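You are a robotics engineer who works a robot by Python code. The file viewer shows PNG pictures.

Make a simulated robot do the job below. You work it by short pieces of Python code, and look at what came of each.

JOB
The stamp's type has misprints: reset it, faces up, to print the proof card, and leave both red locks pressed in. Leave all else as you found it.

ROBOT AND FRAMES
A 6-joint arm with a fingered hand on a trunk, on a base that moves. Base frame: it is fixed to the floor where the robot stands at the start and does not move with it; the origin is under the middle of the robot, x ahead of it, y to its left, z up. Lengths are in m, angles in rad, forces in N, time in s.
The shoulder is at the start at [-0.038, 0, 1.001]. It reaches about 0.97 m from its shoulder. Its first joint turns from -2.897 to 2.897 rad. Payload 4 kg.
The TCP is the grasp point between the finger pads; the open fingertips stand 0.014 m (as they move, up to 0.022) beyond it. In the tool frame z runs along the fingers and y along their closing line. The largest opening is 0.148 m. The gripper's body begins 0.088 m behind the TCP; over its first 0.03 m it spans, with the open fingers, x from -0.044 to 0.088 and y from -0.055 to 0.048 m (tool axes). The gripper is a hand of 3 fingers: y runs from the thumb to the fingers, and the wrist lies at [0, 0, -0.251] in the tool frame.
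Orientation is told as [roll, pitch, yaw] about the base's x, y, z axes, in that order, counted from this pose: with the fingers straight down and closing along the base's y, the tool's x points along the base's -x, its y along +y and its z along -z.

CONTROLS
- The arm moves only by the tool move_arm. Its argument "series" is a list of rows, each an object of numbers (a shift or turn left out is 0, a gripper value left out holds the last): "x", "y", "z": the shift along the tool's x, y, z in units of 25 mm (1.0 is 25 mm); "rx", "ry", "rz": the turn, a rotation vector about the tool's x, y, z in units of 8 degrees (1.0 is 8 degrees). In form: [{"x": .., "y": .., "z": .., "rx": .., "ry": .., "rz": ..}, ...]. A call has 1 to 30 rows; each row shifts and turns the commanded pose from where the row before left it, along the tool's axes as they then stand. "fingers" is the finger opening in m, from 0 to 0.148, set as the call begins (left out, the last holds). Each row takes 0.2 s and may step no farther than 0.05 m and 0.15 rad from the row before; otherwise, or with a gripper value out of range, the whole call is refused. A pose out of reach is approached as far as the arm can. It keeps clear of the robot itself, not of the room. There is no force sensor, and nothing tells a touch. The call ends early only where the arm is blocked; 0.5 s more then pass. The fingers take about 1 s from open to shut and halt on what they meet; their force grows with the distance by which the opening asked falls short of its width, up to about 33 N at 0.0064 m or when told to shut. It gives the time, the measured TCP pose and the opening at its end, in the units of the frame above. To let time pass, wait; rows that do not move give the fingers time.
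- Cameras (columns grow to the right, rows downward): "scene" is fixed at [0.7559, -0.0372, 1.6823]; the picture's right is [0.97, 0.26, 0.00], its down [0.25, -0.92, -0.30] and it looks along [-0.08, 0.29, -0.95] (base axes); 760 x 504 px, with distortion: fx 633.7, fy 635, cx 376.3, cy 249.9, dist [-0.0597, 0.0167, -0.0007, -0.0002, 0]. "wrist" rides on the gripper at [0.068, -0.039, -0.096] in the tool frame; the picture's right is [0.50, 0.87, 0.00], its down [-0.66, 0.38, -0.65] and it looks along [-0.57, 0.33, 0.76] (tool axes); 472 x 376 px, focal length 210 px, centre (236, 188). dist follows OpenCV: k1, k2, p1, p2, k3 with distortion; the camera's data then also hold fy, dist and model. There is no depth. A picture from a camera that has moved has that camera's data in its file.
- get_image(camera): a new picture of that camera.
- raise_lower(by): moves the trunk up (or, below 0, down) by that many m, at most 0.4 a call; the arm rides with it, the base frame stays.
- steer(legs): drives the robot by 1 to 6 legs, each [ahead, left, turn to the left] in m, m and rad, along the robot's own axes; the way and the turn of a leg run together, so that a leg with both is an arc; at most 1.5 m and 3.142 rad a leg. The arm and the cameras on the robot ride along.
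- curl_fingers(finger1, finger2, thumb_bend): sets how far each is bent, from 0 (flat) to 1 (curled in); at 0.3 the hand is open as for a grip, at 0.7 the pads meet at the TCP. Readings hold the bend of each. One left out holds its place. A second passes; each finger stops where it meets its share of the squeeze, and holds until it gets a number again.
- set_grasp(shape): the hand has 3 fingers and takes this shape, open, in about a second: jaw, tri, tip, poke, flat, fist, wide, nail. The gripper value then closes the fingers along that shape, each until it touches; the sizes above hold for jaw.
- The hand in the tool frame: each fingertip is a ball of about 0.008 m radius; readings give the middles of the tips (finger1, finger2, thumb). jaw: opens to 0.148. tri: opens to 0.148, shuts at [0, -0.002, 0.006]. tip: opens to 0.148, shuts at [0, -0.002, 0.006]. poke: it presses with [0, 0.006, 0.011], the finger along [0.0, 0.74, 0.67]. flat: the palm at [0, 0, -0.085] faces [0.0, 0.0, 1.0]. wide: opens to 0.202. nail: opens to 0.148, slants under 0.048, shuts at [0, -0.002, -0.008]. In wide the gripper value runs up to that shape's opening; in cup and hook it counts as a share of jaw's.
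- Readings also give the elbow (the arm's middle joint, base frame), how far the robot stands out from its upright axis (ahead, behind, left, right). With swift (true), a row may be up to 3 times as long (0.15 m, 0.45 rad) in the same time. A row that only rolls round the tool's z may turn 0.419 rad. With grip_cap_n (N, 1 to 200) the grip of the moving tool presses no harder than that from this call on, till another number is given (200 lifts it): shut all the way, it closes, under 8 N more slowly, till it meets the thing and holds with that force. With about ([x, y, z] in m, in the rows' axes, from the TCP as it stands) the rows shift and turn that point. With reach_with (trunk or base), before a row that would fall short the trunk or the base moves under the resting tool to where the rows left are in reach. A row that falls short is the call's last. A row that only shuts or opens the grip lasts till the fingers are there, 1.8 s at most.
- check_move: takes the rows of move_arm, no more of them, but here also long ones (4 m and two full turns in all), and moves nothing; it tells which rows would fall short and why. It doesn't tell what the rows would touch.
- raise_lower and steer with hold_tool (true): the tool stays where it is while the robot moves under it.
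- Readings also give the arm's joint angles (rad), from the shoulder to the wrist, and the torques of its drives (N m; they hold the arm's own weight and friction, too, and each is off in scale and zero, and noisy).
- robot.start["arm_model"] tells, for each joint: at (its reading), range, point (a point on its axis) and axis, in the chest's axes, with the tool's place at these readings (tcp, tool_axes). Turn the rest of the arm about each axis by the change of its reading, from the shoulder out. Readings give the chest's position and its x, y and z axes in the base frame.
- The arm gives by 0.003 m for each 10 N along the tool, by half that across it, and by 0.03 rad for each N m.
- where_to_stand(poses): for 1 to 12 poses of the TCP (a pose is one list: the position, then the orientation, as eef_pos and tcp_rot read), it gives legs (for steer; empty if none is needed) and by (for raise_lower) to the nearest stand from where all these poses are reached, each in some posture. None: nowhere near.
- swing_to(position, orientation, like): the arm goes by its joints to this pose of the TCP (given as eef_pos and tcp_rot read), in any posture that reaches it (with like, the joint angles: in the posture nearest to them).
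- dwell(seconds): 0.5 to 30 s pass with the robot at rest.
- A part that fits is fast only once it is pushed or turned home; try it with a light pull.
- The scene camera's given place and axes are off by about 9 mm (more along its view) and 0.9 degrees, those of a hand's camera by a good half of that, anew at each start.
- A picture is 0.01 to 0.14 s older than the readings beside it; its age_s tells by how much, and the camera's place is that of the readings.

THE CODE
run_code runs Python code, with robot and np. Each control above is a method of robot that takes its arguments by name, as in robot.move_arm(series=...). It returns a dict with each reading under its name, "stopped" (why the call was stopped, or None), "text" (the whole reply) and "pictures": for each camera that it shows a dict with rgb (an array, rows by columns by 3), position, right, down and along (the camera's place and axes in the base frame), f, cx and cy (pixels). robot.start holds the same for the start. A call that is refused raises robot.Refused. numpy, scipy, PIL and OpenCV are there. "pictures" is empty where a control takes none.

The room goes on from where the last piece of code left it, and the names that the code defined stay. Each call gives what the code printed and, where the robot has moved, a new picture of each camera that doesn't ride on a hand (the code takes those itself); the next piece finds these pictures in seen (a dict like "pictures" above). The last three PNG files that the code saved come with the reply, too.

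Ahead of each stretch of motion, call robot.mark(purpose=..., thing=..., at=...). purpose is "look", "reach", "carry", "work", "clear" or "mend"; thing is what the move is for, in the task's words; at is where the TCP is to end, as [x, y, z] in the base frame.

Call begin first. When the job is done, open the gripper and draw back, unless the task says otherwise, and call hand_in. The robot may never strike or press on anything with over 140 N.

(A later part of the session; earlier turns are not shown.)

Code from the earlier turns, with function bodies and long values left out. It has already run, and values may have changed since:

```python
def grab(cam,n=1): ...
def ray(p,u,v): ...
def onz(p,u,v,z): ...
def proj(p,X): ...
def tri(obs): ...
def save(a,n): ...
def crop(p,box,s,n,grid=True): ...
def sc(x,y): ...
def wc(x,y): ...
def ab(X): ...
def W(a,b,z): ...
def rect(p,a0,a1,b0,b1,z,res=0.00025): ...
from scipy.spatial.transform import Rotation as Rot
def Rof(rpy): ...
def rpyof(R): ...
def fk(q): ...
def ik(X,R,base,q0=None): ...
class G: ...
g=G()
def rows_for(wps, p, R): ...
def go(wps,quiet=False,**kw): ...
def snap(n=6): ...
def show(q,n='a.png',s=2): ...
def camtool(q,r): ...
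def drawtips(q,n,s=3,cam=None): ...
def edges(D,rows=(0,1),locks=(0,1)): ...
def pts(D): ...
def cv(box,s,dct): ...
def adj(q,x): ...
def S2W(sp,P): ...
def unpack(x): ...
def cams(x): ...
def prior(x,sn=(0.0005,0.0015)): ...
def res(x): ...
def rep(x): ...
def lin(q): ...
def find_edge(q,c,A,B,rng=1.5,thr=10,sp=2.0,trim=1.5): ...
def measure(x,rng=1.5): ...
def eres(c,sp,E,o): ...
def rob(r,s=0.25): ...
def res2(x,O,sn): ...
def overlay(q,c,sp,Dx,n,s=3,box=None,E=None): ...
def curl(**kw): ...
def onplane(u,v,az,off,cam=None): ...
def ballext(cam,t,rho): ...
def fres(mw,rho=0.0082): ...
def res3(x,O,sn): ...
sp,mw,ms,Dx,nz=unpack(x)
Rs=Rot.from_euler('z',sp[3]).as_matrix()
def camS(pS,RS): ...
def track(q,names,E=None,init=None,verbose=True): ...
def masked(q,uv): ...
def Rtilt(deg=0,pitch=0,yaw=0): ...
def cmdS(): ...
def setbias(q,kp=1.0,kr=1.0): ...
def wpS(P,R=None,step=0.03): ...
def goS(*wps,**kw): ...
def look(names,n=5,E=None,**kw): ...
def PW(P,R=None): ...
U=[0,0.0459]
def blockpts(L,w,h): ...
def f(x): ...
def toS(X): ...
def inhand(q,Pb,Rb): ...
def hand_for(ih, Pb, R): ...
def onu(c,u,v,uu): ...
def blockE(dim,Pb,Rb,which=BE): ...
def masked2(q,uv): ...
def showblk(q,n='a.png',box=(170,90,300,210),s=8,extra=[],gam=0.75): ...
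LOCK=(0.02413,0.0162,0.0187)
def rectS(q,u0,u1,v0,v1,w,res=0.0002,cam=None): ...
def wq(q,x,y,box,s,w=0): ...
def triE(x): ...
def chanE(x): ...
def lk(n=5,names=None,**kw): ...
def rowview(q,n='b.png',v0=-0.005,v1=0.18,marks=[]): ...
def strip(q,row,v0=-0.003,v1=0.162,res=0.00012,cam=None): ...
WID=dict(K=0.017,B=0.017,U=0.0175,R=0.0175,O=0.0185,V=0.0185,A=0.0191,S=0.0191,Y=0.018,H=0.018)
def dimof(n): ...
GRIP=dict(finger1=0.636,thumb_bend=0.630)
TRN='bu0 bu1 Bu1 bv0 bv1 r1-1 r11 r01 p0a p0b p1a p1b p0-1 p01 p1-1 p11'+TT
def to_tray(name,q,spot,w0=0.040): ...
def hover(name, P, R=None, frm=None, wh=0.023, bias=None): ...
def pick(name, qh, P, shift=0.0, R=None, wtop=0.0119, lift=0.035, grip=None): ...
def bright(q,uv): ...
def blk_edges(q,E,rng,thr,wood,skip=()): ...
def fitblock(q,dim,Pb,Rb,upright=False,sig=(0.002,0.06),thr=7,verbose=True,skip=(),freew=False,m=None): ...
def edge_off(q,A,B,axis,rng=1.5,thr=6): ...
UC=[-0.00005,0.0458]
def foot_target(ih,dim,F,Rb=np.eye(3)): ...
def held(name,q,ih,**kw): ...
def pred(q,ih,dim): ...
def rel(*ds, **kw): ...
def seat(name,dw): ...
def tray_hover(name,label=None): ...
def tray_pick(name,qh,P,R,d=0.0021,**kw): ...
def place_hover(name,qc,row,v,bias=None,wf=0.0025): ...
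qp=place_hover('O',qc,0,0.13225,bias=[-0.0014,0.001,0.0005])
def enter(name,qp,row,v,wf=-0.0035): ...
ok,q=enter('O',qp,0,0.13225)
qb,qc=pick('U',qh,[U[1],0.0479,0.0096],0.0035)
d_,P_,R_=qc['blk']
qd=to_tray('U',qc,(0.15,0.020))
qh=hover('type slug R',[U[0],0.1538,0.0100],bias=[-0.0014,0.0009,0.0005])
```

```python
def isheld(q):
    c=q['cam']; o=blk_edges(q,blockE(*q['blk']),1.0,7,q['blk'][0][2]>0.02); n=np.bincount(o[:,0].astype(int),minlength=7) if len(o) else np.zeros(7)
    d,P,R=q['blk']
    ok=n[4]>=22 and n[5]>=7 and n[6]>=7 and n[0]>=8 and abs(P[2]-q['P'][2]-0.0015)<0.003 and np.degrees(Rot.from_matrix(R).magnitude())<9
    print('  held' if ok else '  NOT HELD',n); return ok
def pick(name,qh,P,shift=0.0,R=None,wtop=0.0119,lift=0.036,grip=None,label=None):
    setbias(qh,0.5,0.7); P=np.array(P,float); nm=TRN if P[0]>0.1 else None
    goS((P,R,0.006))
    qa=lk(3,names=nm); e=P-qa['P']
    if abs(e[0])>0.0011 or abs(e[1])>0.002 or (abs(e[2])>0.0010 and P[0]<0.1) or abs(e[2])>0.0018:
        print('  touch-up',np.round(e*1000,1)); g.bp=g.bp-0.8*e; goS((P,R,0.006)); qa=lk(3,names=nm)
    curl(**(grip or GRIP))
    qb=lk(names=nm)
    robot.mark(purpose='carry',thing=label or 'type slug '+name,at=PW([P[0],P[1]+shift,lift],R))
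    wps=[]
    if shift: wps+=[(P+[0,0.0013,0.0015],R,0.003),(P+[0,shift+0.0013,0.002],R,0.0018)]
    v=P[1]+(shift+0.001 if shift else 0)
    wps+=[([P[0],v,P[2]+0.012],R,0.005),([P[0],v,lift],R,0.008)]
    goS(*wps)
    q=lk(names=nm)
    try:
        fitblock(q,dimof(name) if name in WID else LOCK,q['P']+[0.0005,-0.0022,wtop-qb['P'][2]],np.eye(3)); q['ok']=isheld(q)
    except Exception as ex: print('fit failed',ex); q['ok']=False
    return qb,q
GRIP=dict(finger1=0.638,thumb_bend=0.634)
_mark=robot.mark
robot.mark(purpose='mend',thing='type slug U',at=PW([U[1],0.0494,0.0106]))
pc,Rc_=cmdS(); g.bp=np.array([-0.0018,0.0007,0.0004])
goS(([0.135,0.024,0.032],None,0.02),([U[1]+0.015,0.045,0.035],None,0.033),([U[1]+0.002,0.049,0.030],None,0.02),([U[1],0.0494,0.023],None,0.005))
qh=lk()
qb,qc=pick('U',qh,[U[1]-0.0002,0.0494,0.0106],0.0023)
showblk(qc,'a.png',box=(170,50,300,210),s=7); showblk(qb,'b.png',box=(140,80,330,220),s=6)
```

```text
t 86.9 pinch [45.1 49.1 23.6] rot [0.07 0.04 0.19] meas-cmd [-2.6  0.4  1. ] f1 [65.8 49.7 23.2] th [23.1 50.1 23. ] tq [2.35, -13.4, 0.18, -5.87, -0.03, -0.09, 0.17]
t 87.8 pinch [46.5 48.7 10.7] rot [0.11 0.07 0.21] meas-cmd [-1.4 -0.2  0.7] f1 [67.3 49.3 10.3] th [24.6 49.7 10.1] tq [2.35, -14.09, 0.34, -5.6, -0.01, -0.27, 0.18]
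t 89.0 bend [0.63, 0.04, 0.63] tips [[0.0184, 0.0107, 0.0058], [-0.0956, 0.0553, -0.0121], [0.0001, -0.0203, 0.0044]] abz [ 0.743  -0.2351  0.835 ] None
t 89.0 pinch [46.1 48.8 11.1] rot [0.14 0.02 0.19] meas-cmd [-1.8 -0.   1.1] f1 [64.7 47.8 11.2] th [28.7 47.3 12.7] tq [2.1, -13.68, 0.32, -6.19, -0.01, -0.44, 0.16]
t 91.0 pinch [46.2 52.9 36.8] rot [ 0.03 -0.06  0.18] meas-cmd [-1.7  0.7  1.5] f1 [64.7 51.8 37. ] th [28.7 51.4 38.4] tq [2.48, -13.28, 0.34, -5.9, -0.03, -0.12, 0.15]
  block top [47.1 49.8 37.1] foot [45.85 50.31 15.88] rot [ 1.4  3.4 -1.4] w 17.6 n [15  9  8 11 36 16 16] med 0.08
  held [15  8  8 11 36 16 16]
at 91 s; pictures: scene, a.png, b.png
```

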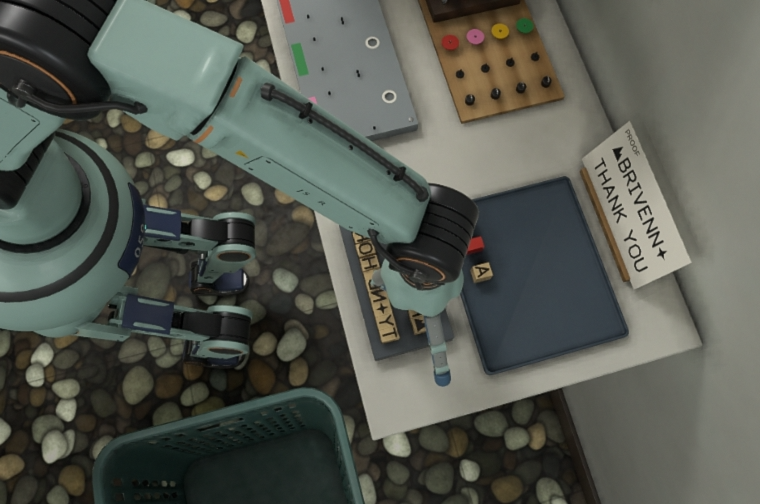

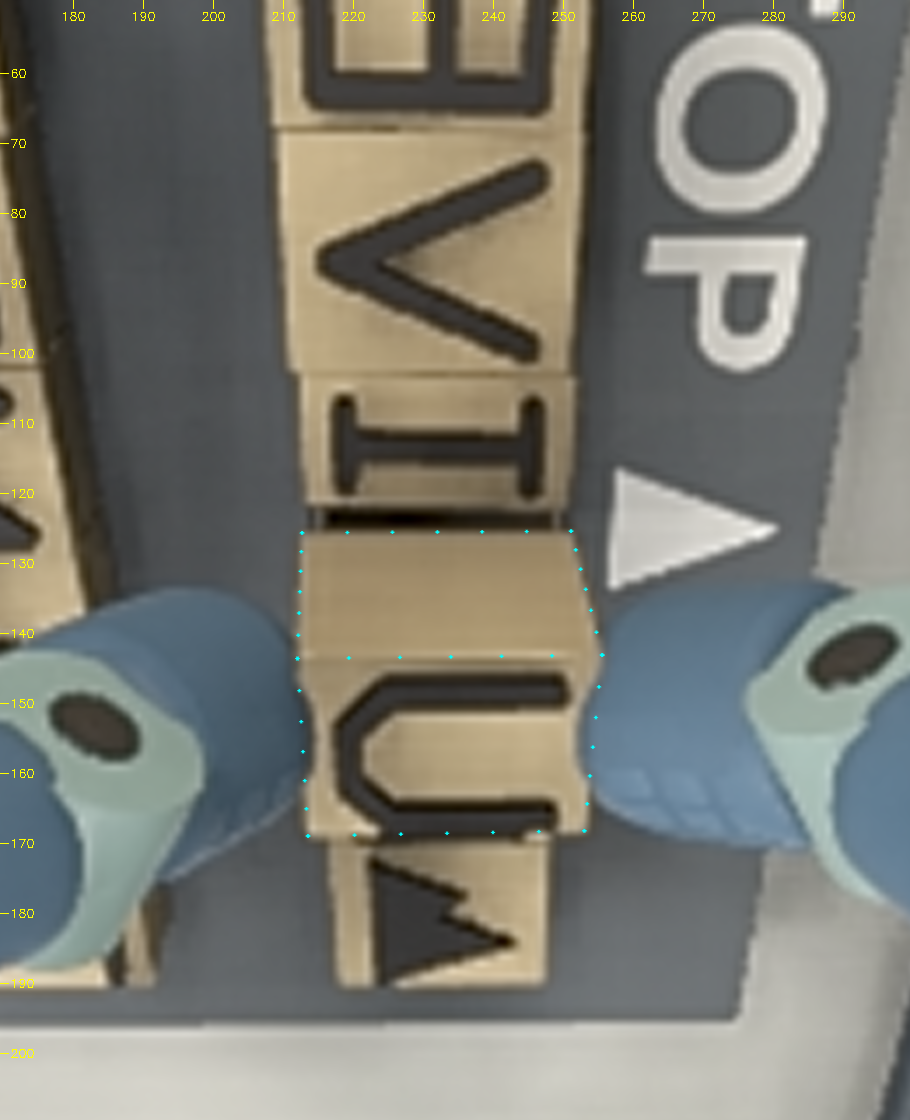

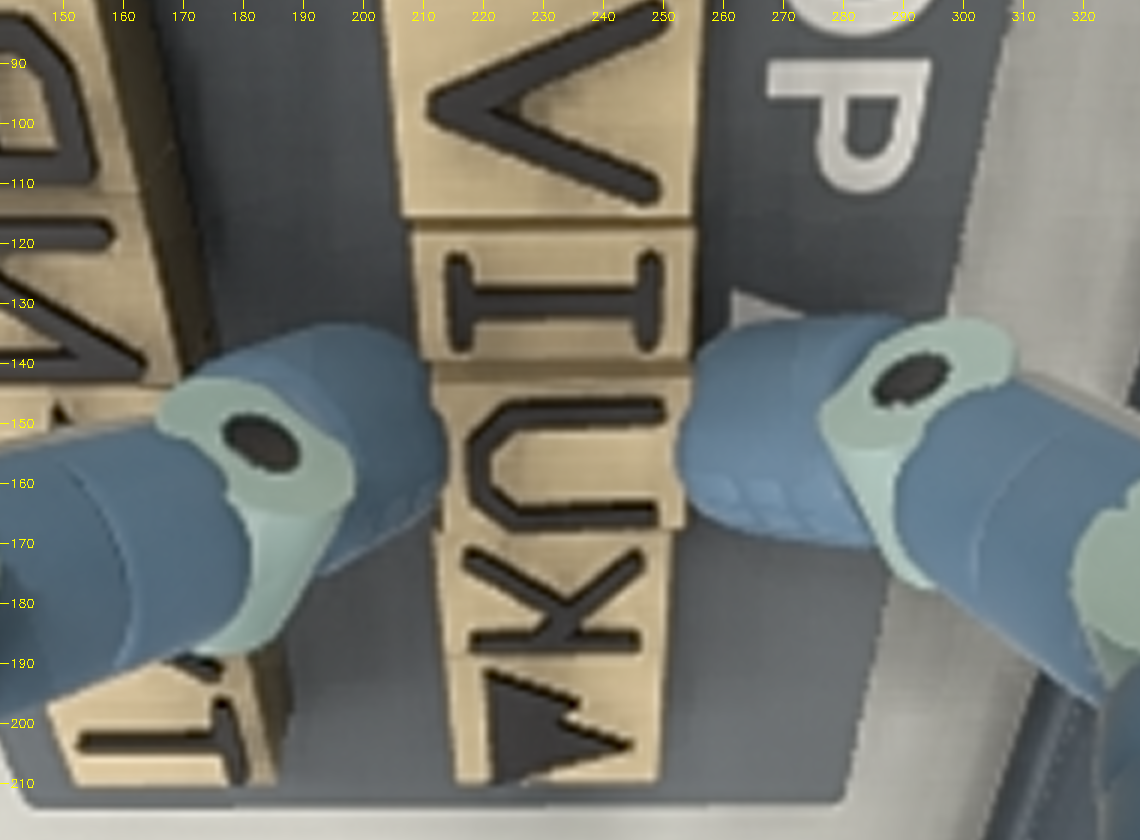

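```python
GRIP=dict(finger1=0.638,thumb_bend=0.632)
def vedge(q,row,v,rng=3.0):
    f=edge_off(q,(U[row]-0.0115,v,0.0119),(U[row]+0.0115,v,0.0119),1,rng=rng); return f
print('I start',vedge(qc,1,0.059))
qd=to_tray('U',qc,(0.15,0.020)); showblk(qd,'a.png',s=5)
qh=hover('type slug R',[U[0],0.1538,0.0104],bias=[-0.0014,0.0009,0.0005]); rowview(qh,'b.png')
```

```text
I start (57.19, 33)
t 93.8 bend [0.61, 0.04, 0.61] tips [[0.0202, 0.0119, 0.0056], [-0.0956, 0.0553, -0.0121], [-0.0002, -0.0251, 0.0055]] abz [ 0.8454 -0.2593  0.8302] None
t 93.8 pinch [148.7  23.6   7.1] rot [ 0.3  -3.62  1.55] meas-cmd [-1.9  1.4 -0.3] f1 [169.1  24.    8.8] th [127.   23.7   6.2] tq [2.45, -16.55, 0.12, -6.27, 0.0, -0.26, 0.15]
  block top [148.9  21.6   8.3] foot [148.93  21.64 -12.98] rot [-0.  -0.  -1.1] w 17.7 n [42 24  9 24 36 15 15] med 0.11
t 96.4 pinch [ -0.5 152.9  23.4] rot [ 0.12 -0.06  0.16] meas-cmd [-1.9  0.   0.9] f1 [ 19.9 152.8  23.8] th [-22.3 153.6  23.9] tq [2.23, -11.16, 0.05, -5.43, 0.06, -0.14, 0.12]
at 96 s; pictures: scene, a.png, b.png
```

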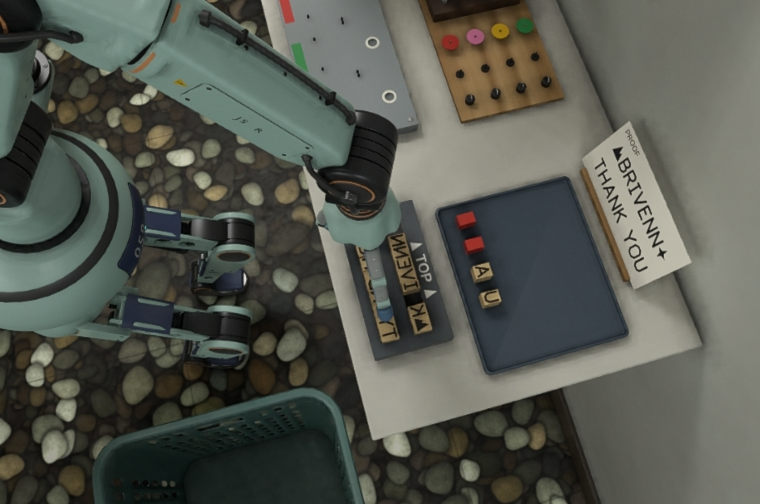

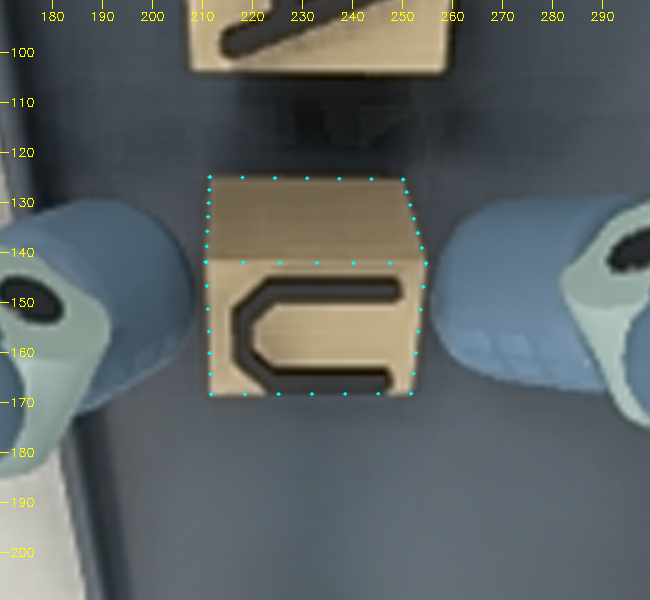

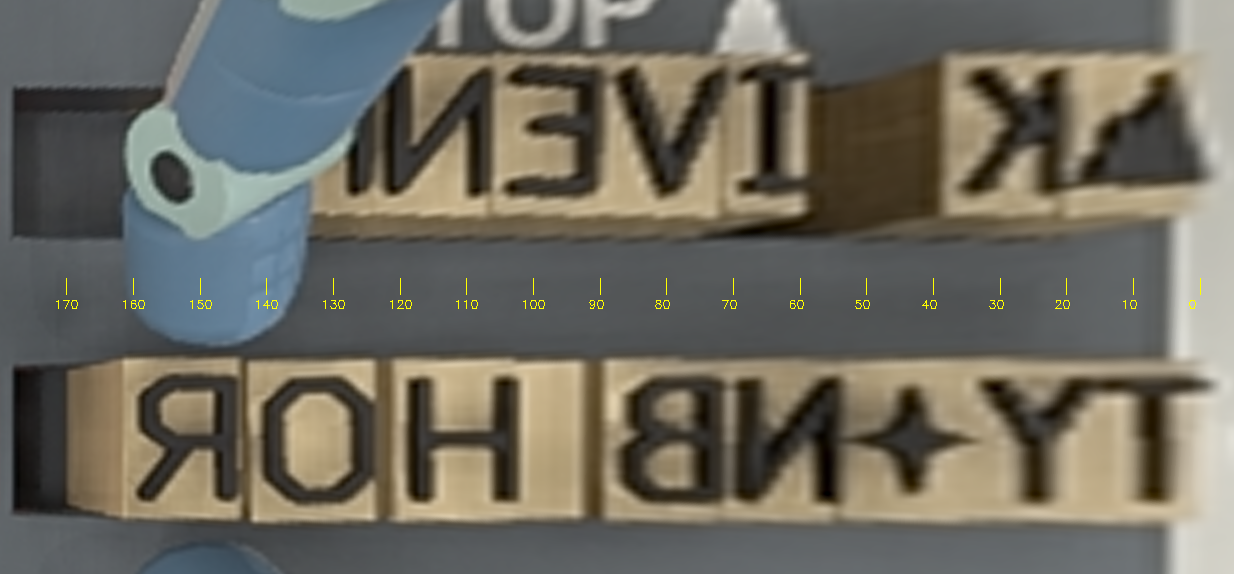

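```python
print('I start',onz(qc['cam'],232,121.7,0.0119))
qb,qc=pick('R',qh,[U[0]-0.0001,0.1533,0.0103],0)
showblk(qc,'a.png',box=(170,80,300,210),s=7)
if qc['ok']:
    qp=place_hover('R',qc,1,0.0485,bias=[-0.0018,0.0006,0.0007]); showblk(qp,'b.png',box=(170,80,300,210),s=7)
```

```text
I start [0.04605175 0.05972656 0.0119    ]
t 97.5 pinch [ -0.8 152.9   9.9] rot [ 0.15 -0.02  0.15] meas-cmd [-2.4  0.1  0.3] f1 [ 19.6 152.8  10.3] th [-22.6 153.6  10.4] tq [2.14, -11.3, 0.33, -5.49, -0.03, -0.19, 0.18]
t 98.6 bend [0.63, 0.04, 0.63] tips [[0.0181, 0.0108, 0.006], [-0.0956, 0.0553, -0.0121], [-0.0001, -0.0209, 0.0061]] abz [ 0.696  -0.1303  0.8345] None
t 98.6 pinch [ -0.7 152.8   9.9] rot [0.15 0.01 0.15] meas-cmd [-2.3 -0.   0.3] f1 [ 17.7 151.5   9.9] th [-18.8 151.4   9.8] tq [1.83, -11.0, 0.08, -5.36, -0.02, -0.13, 0.15]
t 100.1 pinch [ -0.2 152.9  35. ] rot [0.08 0.04 0.14] meas-cmd [-1.8  0.1 -0.3] f1 [ 17.8 151.   35.7] th [-18.3 151.5  34.9] tq [2.01, -10.93, 0.02, -5.72, 0.01, -0.1, 0.13]
  block top [  0.  150.8  36.2] foot [  0.23 151.01  14.94] rot [ 0.6 -0.6 -1.2] w 17.5 n [41 11  6  9 36 15 15] med 0.15
  held [41 11  6  9 36 15 15]
t 102.5 pinch [45.4 51.3 21.9] rot [-0.56  0.76  1.32] meas-cmd [-2.   1.3  0.1] f1 [63.4 49.8 22.4] th [27.3 49.6 22.1] tq [2.32, -13.55, 0.2, -5.87, -0.01, -0.29, 0.17]
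  pred top [45.6 49.2 23.2] foot [45.6  49.21  1.86] rot [-0.1  0.1 -0.1]
  block top [45.6 49.6 23.3] foot [45.56 49.31  2.01] rot [-0.8  0.2 -0.3] w 17.5 n [42 11  5 12  0 15 11] med 0.14
at 103 s; pictures: scene, a.png, b.png
```

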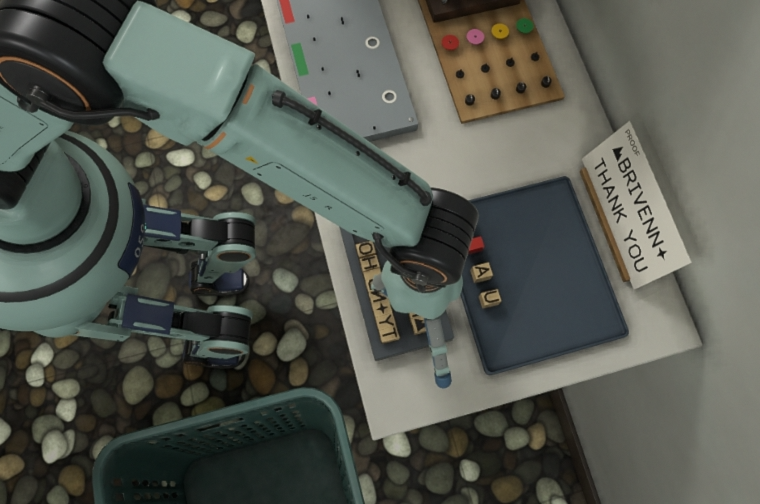

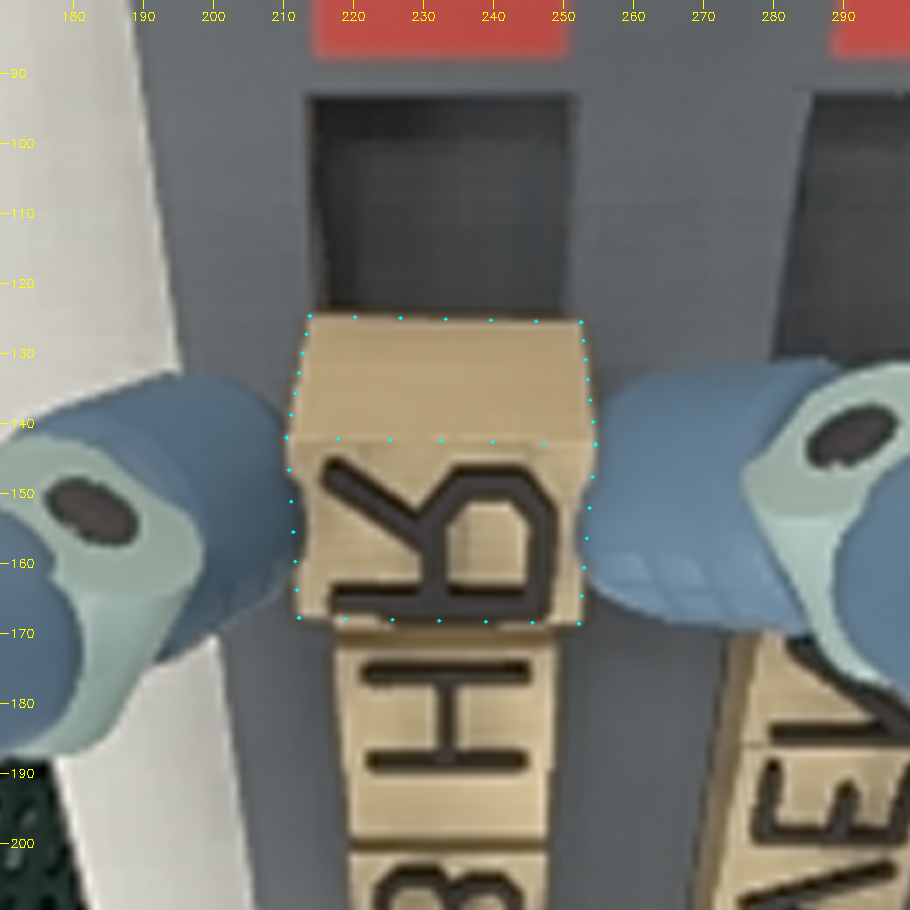

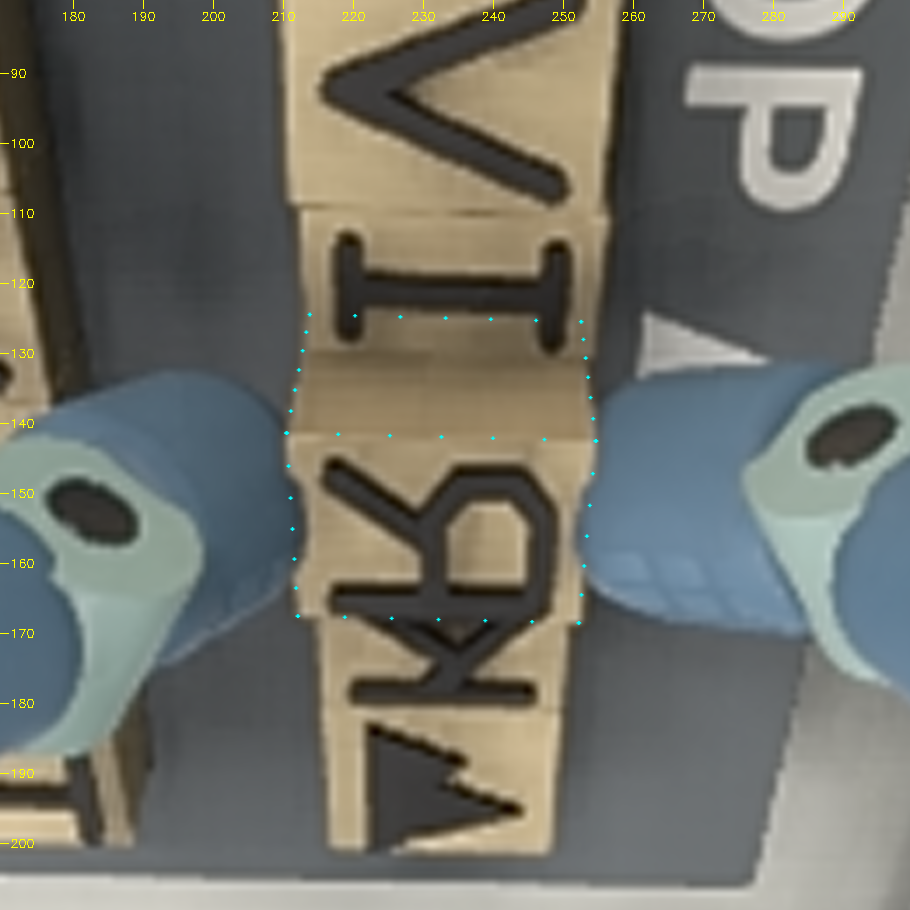

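```python
ok,q=enter('R',qp,1,0.0489); showblk(q,'a.png',box=(170,80,300,210),s=6)
if ok:
    qs=seat('R',-0.008-q['pred'][2][2]); rowview(qs,'b.png',v1=0.12)
    robot.mark(purpose='reach',thing='type slug K',at=PW([U[1],0.0305,0.0104]))
    P0=qs['P']; setbias(qs,0.5,0.5)
    goS(([P0[0],P0[1],0.024],qs['RS'],0.007),([U[1],0.044,0.027],None,0.01),([U[1],0.032,0.026],None,0.012),([U[1],0.0305,0.023],None,0.005))
    qh=lk(); rowview(qh,'c.png',v1=0.12)
```

```text
corr 0.22 -0.39
t 103.6 pinch [45.1 50.3 16.8] rot [-0.53  0.75  1.31] meas-cmd [-2.4  0.7  0.3] f1 [63.2 48.7 17.2] th [27.1 48.5 16.9] tq [2.56, -13.73, 0.18, -5.53, -0.04, -0.27, 0.16]
  pred top [45.4 48.2 18. ] foot [45.38 48.17 -3.29] rot [-0.1  0.1 -0.1]
  block top [45.4 48.4 18. ] foot [45.06 48.08 -3.29] rot [-0.8  0.9 -0.7] w 17.5 n [42 11  7 13  0 15 11] med 0.13
  entered -0.0 1.0
t 105.2 bend [0.61, 0.04, 0.61] tips [[0.0213, 0.0128, 0.0063], [-0.0956, 0.0553, -0.0121], [0.0001, -0.0244, 0.0057]] abz [ 0.7415 -0.2332  0.8358] None
t 105.2 pinch [45.1 50.2 11.4] rot [-0.56  0.74  1.33] meas-cmd [-2.5  0.7 -0.4] f1 [66.8 51.1 10.8] th [24.  50.4 12. ] tq [2.39, -13.58, 0.21, -5.79, 0.01, -0.19, 0.17]
t 106.8 pinch [44.9 30.5 22.1] rot [ 0.04  0.09 -0.04] meas-cmd [-3.2  0.6 -0.7] f1 [66.7 30.8 21.7] th [23.9 31.1 22.4] tq [2.3, -13.97, 0.05, -5.99, -0.02, -0.28, 0.16]
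at 107 s; pictures: scene, a.png, b.png, c.png
```

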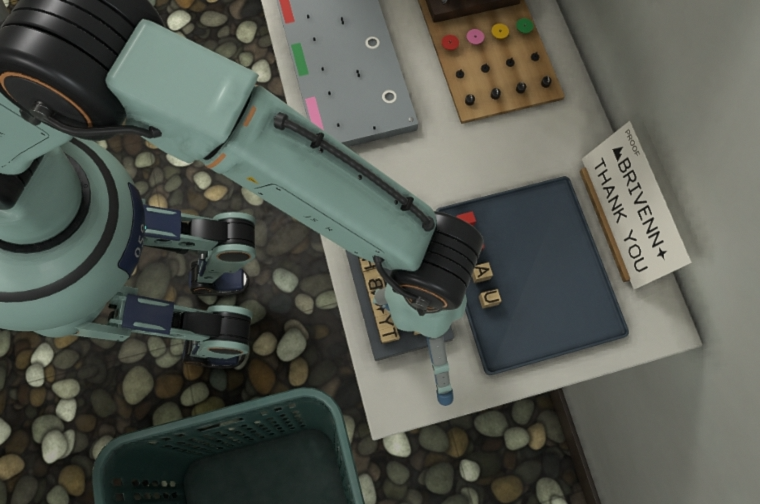

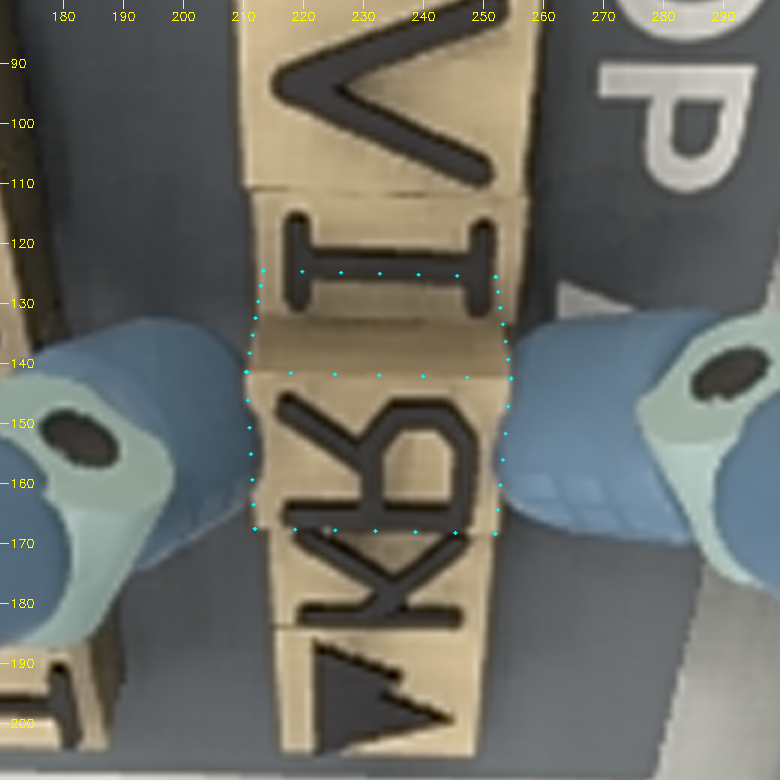

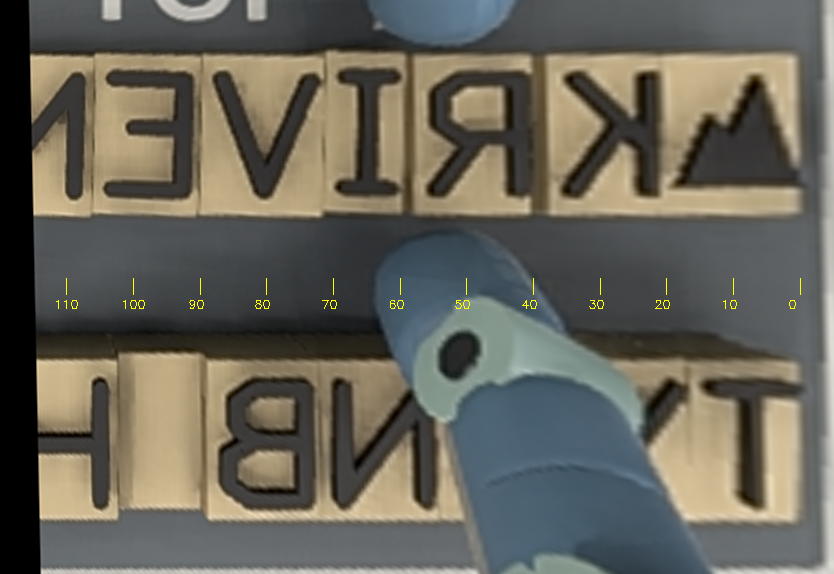

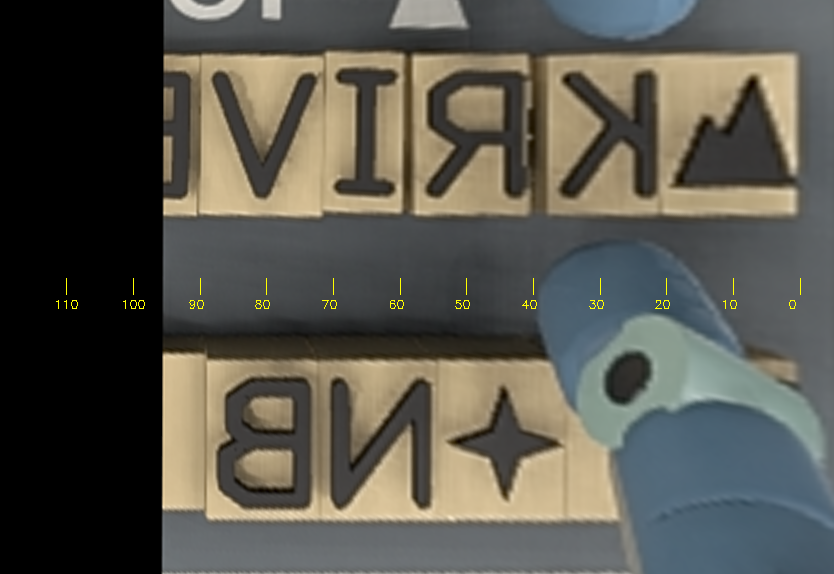

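```python
qb,qc=pick('K',qh,[U[1]-0.0001,0.0304,0.0104],0.0036)
showblk(qc,'a.png',box=(170,80,300,210),s=7)
if qc['ok']:
    qd=to_tray('K',qc,(0.15,-0.020))
    qh=hover('type slug B',[U[0],0.0815,0.0104],bias=[-0.002,0.0007,0.0005]); rowview(qh,'b.png')
```

```text
t 107.8 pinch [46.1 29.8 10.2] rot [ 0.02  0.06 -0.02] meas-cmd [-2.3  0.  -0.5] f1 [67.9 30.2  9.9] th [25.1 30.4 10.5] tq [2.41, -14.76, 0.14, -5.86, -0.01, -0.28, 0.14]
t 109.0 bend [0.63, 0.04, 0.63] tips [[0.0176, 0.0111, 0.006], [-0.0956, 0.0553, -0.0121], [-0.0001, -0.0201, 0.0051]] abz [ 0.7415 -0.2526  0.8344] None
t 109.0 pinch [46.1 30.1 10.4] rot [-0.01  0.01 -0.04] meas-cmd [-2.4  0.3 -0.2] f1 [64.5 28.1 10.4] th [28.7 28.4 11.3] tq [2.59, -13.95, 0.16, -5.79, -0.13, -0.36, 0.17]
t 111.3 pinch [46.  35.3 35.9] rot [ 0.01 -0.12 -0.02] meas-cmd [-2.4  0.9 -0.4] f1 [64.5 33.3 36. ] th [27.6 34.1 35.5] tq [2.44, -13.89, 0.24, -6.21, -0.04, -0.09, 0.16]
  block top [46.5 33.7 36.5] foot [46.55 33.79 15.17] rot [ 0.2 -0.2 -0. ] w 17.0 n [34  9  6 11 36 15 15] med 0.06
  held [34  9  6 11 36 15 15]
t 114.1 bend [0.61, 0.04, 0.61] tips [[0.0212, 0.0118, 0.006], [-0.0956, 0.0553, -0.0121], [-0.0003, -0.0247, 0.0056]] abz [ 0.8448 -0.3017  0.8308] None
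t 114.1 pinch [148.6 -18.1   6.9] rot [-0.06 -0.11  0.03] meas-cmd [-2.5  1.1 -0.3] f1 [169.5 -17.3   7. ] th [127.1 -17.7   7.3] tq [2.64, -17.65, 0.14, -6.4, -0.01, -0.19, 0.16]
  block top [148.4 -19.1   7.8] foot [148.43 -19.13 -13.51] rot [-0.   0.  -1.3] w 17.0 n [42 23  7 23 36 15 15] med 0.12
t 116.8 pinch [-0.7 80.4 22.7] rot [-0.01 -0.17  0.03] meas-cmd [-2.7 -0.4  0.2] f1 [20.2 81.1 22.7] th [-22.2  80.7  23. ] tq [2.24, -11.94, 0.14, -5.54, -0.02, -0.26, 0.15]
at 117 s; pictures: scene, a.png, b.png
```

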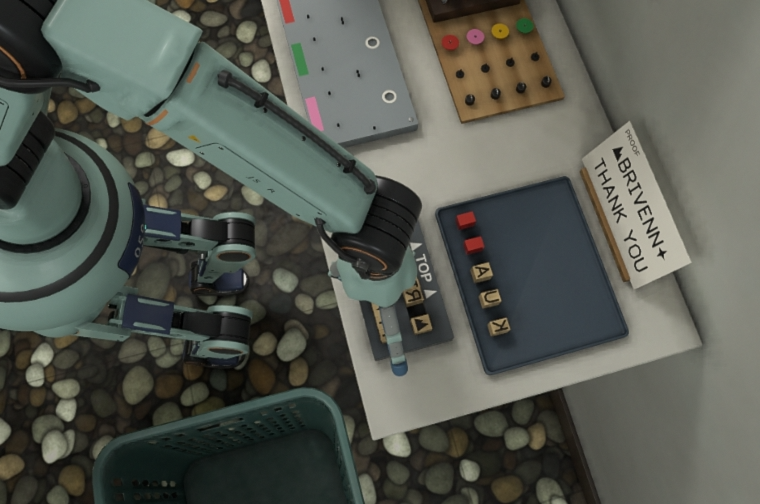

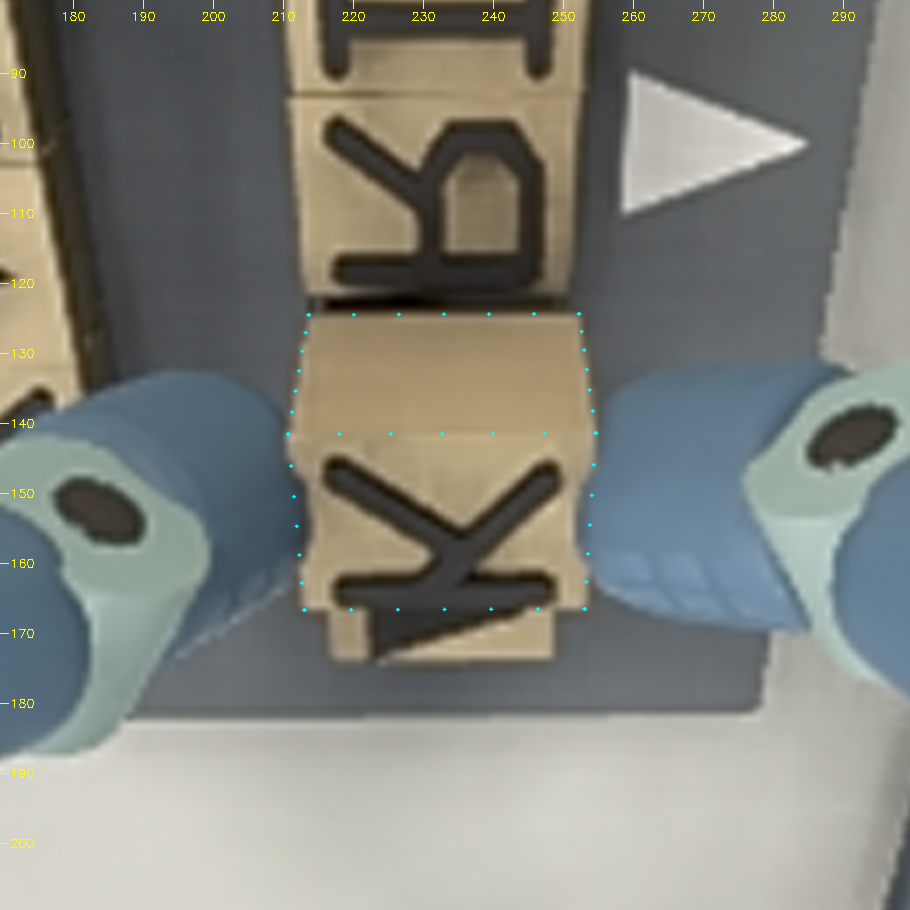

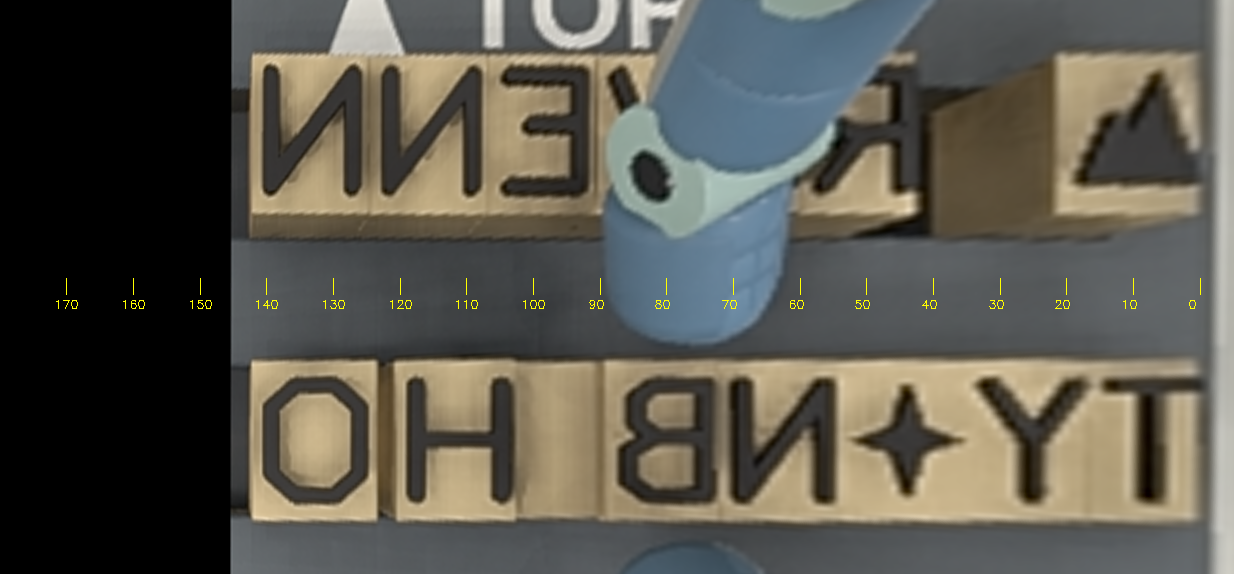

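```python
qb,qc=pick('B',qh,[U[0]-0.0002,0.0816,0.0106],0.0036)
showblk(qc,'a.png',box=(170,80,300,210),s=7)
if qc['ok']:
    qp=place_hover('B',qc,1,0.0318,bias=[-0.0024,0.0007,0.0001]); showblk(qp,'b.png',box=(170,80,300,210),s=7)
```

```text
t 117.9 pinch [-0.6 81.4 10. ] rot [ 0.01 -0.25  0.  ] meas-cmd [-2.8 -0.1 -0.2] f1 [20.3 82.2 10.1] th [-22.1  81.8  10.4] tq [2.1, -12.04, 0.26, -5.35, 0.04, -0.33, 0.13]
t 119.1 bend [0.63, 0.04, 0.63] tips [[0.0189, 0.0111, 0.0062], [-0.0956, 0.0553, -0.0121], [0.0003, -0.0207, 0.0056]] abz [ 0.6948 -0.2012  0.8347] None
t 119.1 pinch [-0.7 81.8 10.1] rot [ 0.02 -0.22  0.02] meas-cmd [-2.9  0.3 -0.2] f1 [18.4 80.9 10. ] th [-18.4  80.7  10.4] tq [2.41, -12.36, 0.31, -5.65, -0.05, -0.36, 0.17]
t 121.2 pinch [ 0.  86.4 35.9] rot [-0.08 -0.28  0.03] meas-cmd [-2.1  0.4  0.2] f1 [18.4 84.1 36.1] th [-17.7  85.3  36.2] tq [1.96, -11.84, 0.33, -5.95, -0.02, -0.15, 0.18]
  block top [ 0.8 84.3 37.2] foot [ 1.26 83.64 15.92] rot [-1.8 -1.3  0.5] w 17.2 n [38 12  6 12 36 14 14] med 0.1
  held [38 12  6 12 36 14 14]
t 123.0 pinch [44.9 32.6 22.8] rot [ 1.58  0.91 -0.49] meas-cmd [-2.6 -0.6  0.3] f1 [63.2 30.2 22.5] th [27.1 31.7 23.4] tq [2.5, -14.64, 0.17, -5.77, 0.03, -0.24, 0.14]
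  pred top [45.6 30.5 24. ] foot [45.65 30.42  2.74] rot [-0.1 -0.1 -0. ]
  block top [45.7 30.6 24.3] foot [45.75 30.3   2.97] rot [-0.8 -0.2  0.4] w 17.1 n [38 11  6 12  0 14 14] med 0.11
at 123 s; pictures: scene, a.png, b.png
```

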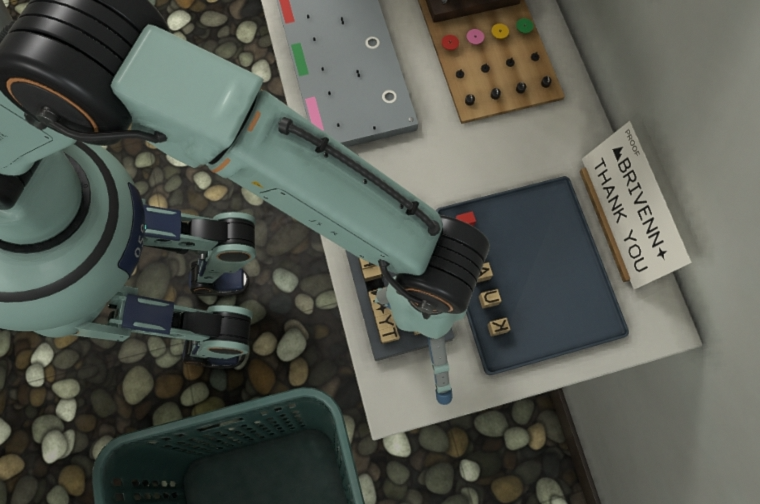

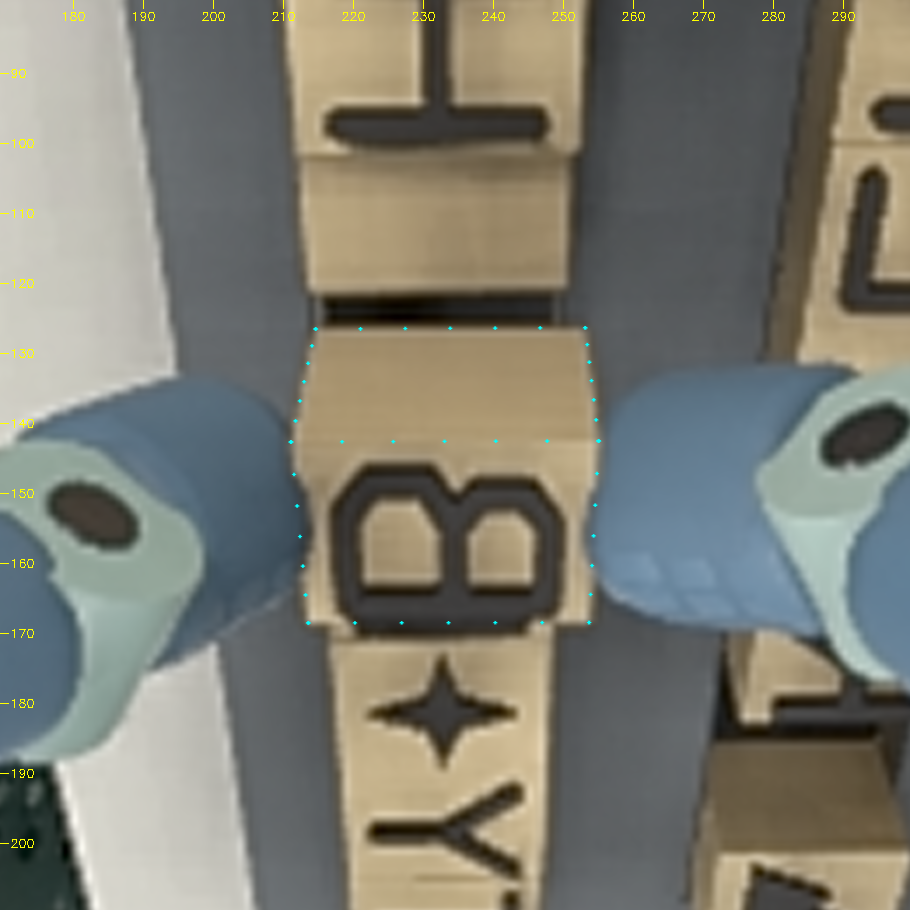

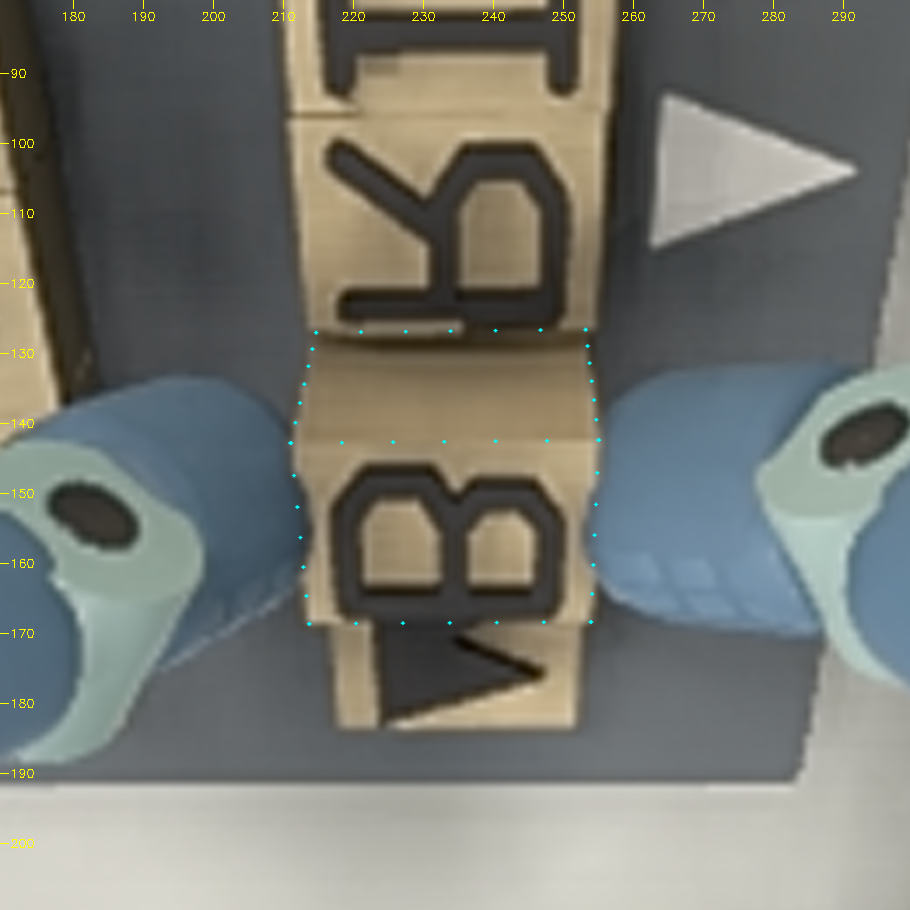

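```python
print('blank start',onz(qc['cam'],232,121.3,0.009),'H start',onz(qc['cam'],232,101.5,0.0119))
ok,q=enter('B',qp,1,0.0313); showblk(q,'a.png',box=(170,80,300,210),s=5)
if ok:
    qs=seat('B',-0.008-q['pred'][2][2]); rowview(qs,'b.png',v1=0.12)
    BT=np.array([-0.002,0.0009,-0.0002])
    qh,P,R=tray_hover('K')
    qb,qc=tray_pick('K',qh,P,R); showblk(qc,'c.png',s=6)
```

```text
blank start [0.00002101 0.09263158 0.009     ] H start [0.00023197 0.10625381 0.0119    ]
  corr 0.1 0.56
t 124.1 pinch [44.9 33.7 16.7] rot [ 1.58  0.87 -0.5 ] meas-cmd [-2.7 -0.1  0.5] f1 [63.3 31.2 16.5] th [27.2 32.7 17.3] tq [2.34, -14.38, 0.48, -5.83, 0.03, -0.26, 0.16]
  pred top [45.6 31.5 18. ] foot [45.7  31.48 -3.34] rot [-0.1 -0.1 -0. ]
  block top [45.7 31.7 18.2] foot [46.07 31.62 -3.12] rot [-0.3 -1.1  0.7] w 17.0 n [42 11 23 10  0  9  8] med 0.08
  entered 0.2 1.1
t 125.7 bend [0.61, 0.04, 0.61] tips [[0.0219, 0.0131, 0.0055], [-0.0956, 0.0553, -0.0121], [0.0001, -0.0245, 0.0058]] abz [ 0.7409 -0.2502  0.8354] None
t 125.7 pinch [45.  33.6 12.1] rot [ 1.59  0.86 -0.49] meas-cmd [-2.6 -0.2  0.6] f1 [67.3 34.1 12.3] th [23.9 34.4 12.6] tq [2.37, -14.36, 0.11, -5.88, 0.0, -0.19, 0.17]
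t 127.9 pinch [147.5 -18.1  18.7] rot [-0.02  0.07 -1.07] meas-cmd [-3.2  0.7 -0.2] f1 [169.9 -17.8  19.2] th [126.4 -17.   18.9] tq [2.19, -17.13, 0.36, -6.22, 0.0, -0.23, 0.19]
  block top [147.3 -19.5   7.3] foot [147.33 -19.52 -13.97] rot [-0.   0.  -1.1] w 17.0 n [36 22  6 22 34 13 12] med 0.1
t 129.0 pinch [149.3 -18.9   5.4] rot [-0.05  0.03 -1.09] meas-cmd [-0.6  1.2  0.1] f1 [171.7 -18.6   5.9] th [128.2 -17.8   5.6] tq [2.82, -17.41, 0.07, -6.69, 0.04, -0.14, 0.15]
  touch-up [-2.2 -0.3 -0.2]
t 129.4 pinch [146.3 -19.4   6. ] rot [ 0.01  0.01 -1.17] meas-cmd [-1.8  0.9  0.9] f1 [168.7 -19.1   6.5] th [125.2 -18.3   6.2] tq [2.72, -17.74, 0.35, -6.43, 0.05, -0.21, 0.13]
t 130.6 bend [0.63, 0.04, 0.63] tips [[0.0173, 0.0115, 0.0053], [-0.0956, 0.0553, -0.0121], [0.0001, -0.0203, 0.0065]] abz [ 0.8428 -0.3032  0.8296] None
t 130.6 pinch [146.5 -19.2   6.2] rot [-0.07 -0.03 -1.1 ] meas-cmd [-1.6  1.1  1.1] f1 [165.1 -22.    6.9] th [129.  -20.3   5.7] tq [2.43, -17.17, 0.34, -6.17, -0.04, -0.27, 0.19]
t 132.0 pinch [145.4 -20.   31.7] rot [-0.05 -0.04 -1.09] meas-cmd [-2.7  0.3  0.8] f1 [163.7 -21.3  31.1] th [127.9 -21.1  31.2] tq [2.56, -16.99, 0.1, -6.33, -0.06, -0.11, 0.14]
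  block top [145.8 -21.4  33.7] foot [145.65 -21.86  12.39] rot [-1.2  0.3 -4.2] w 17.1 n [35 16  6 15 36 14 15] med 0.15
  held [39 16  6 15 36 14 14]
at 132 s; pictures: scene, a.png, b.png, c.png
```

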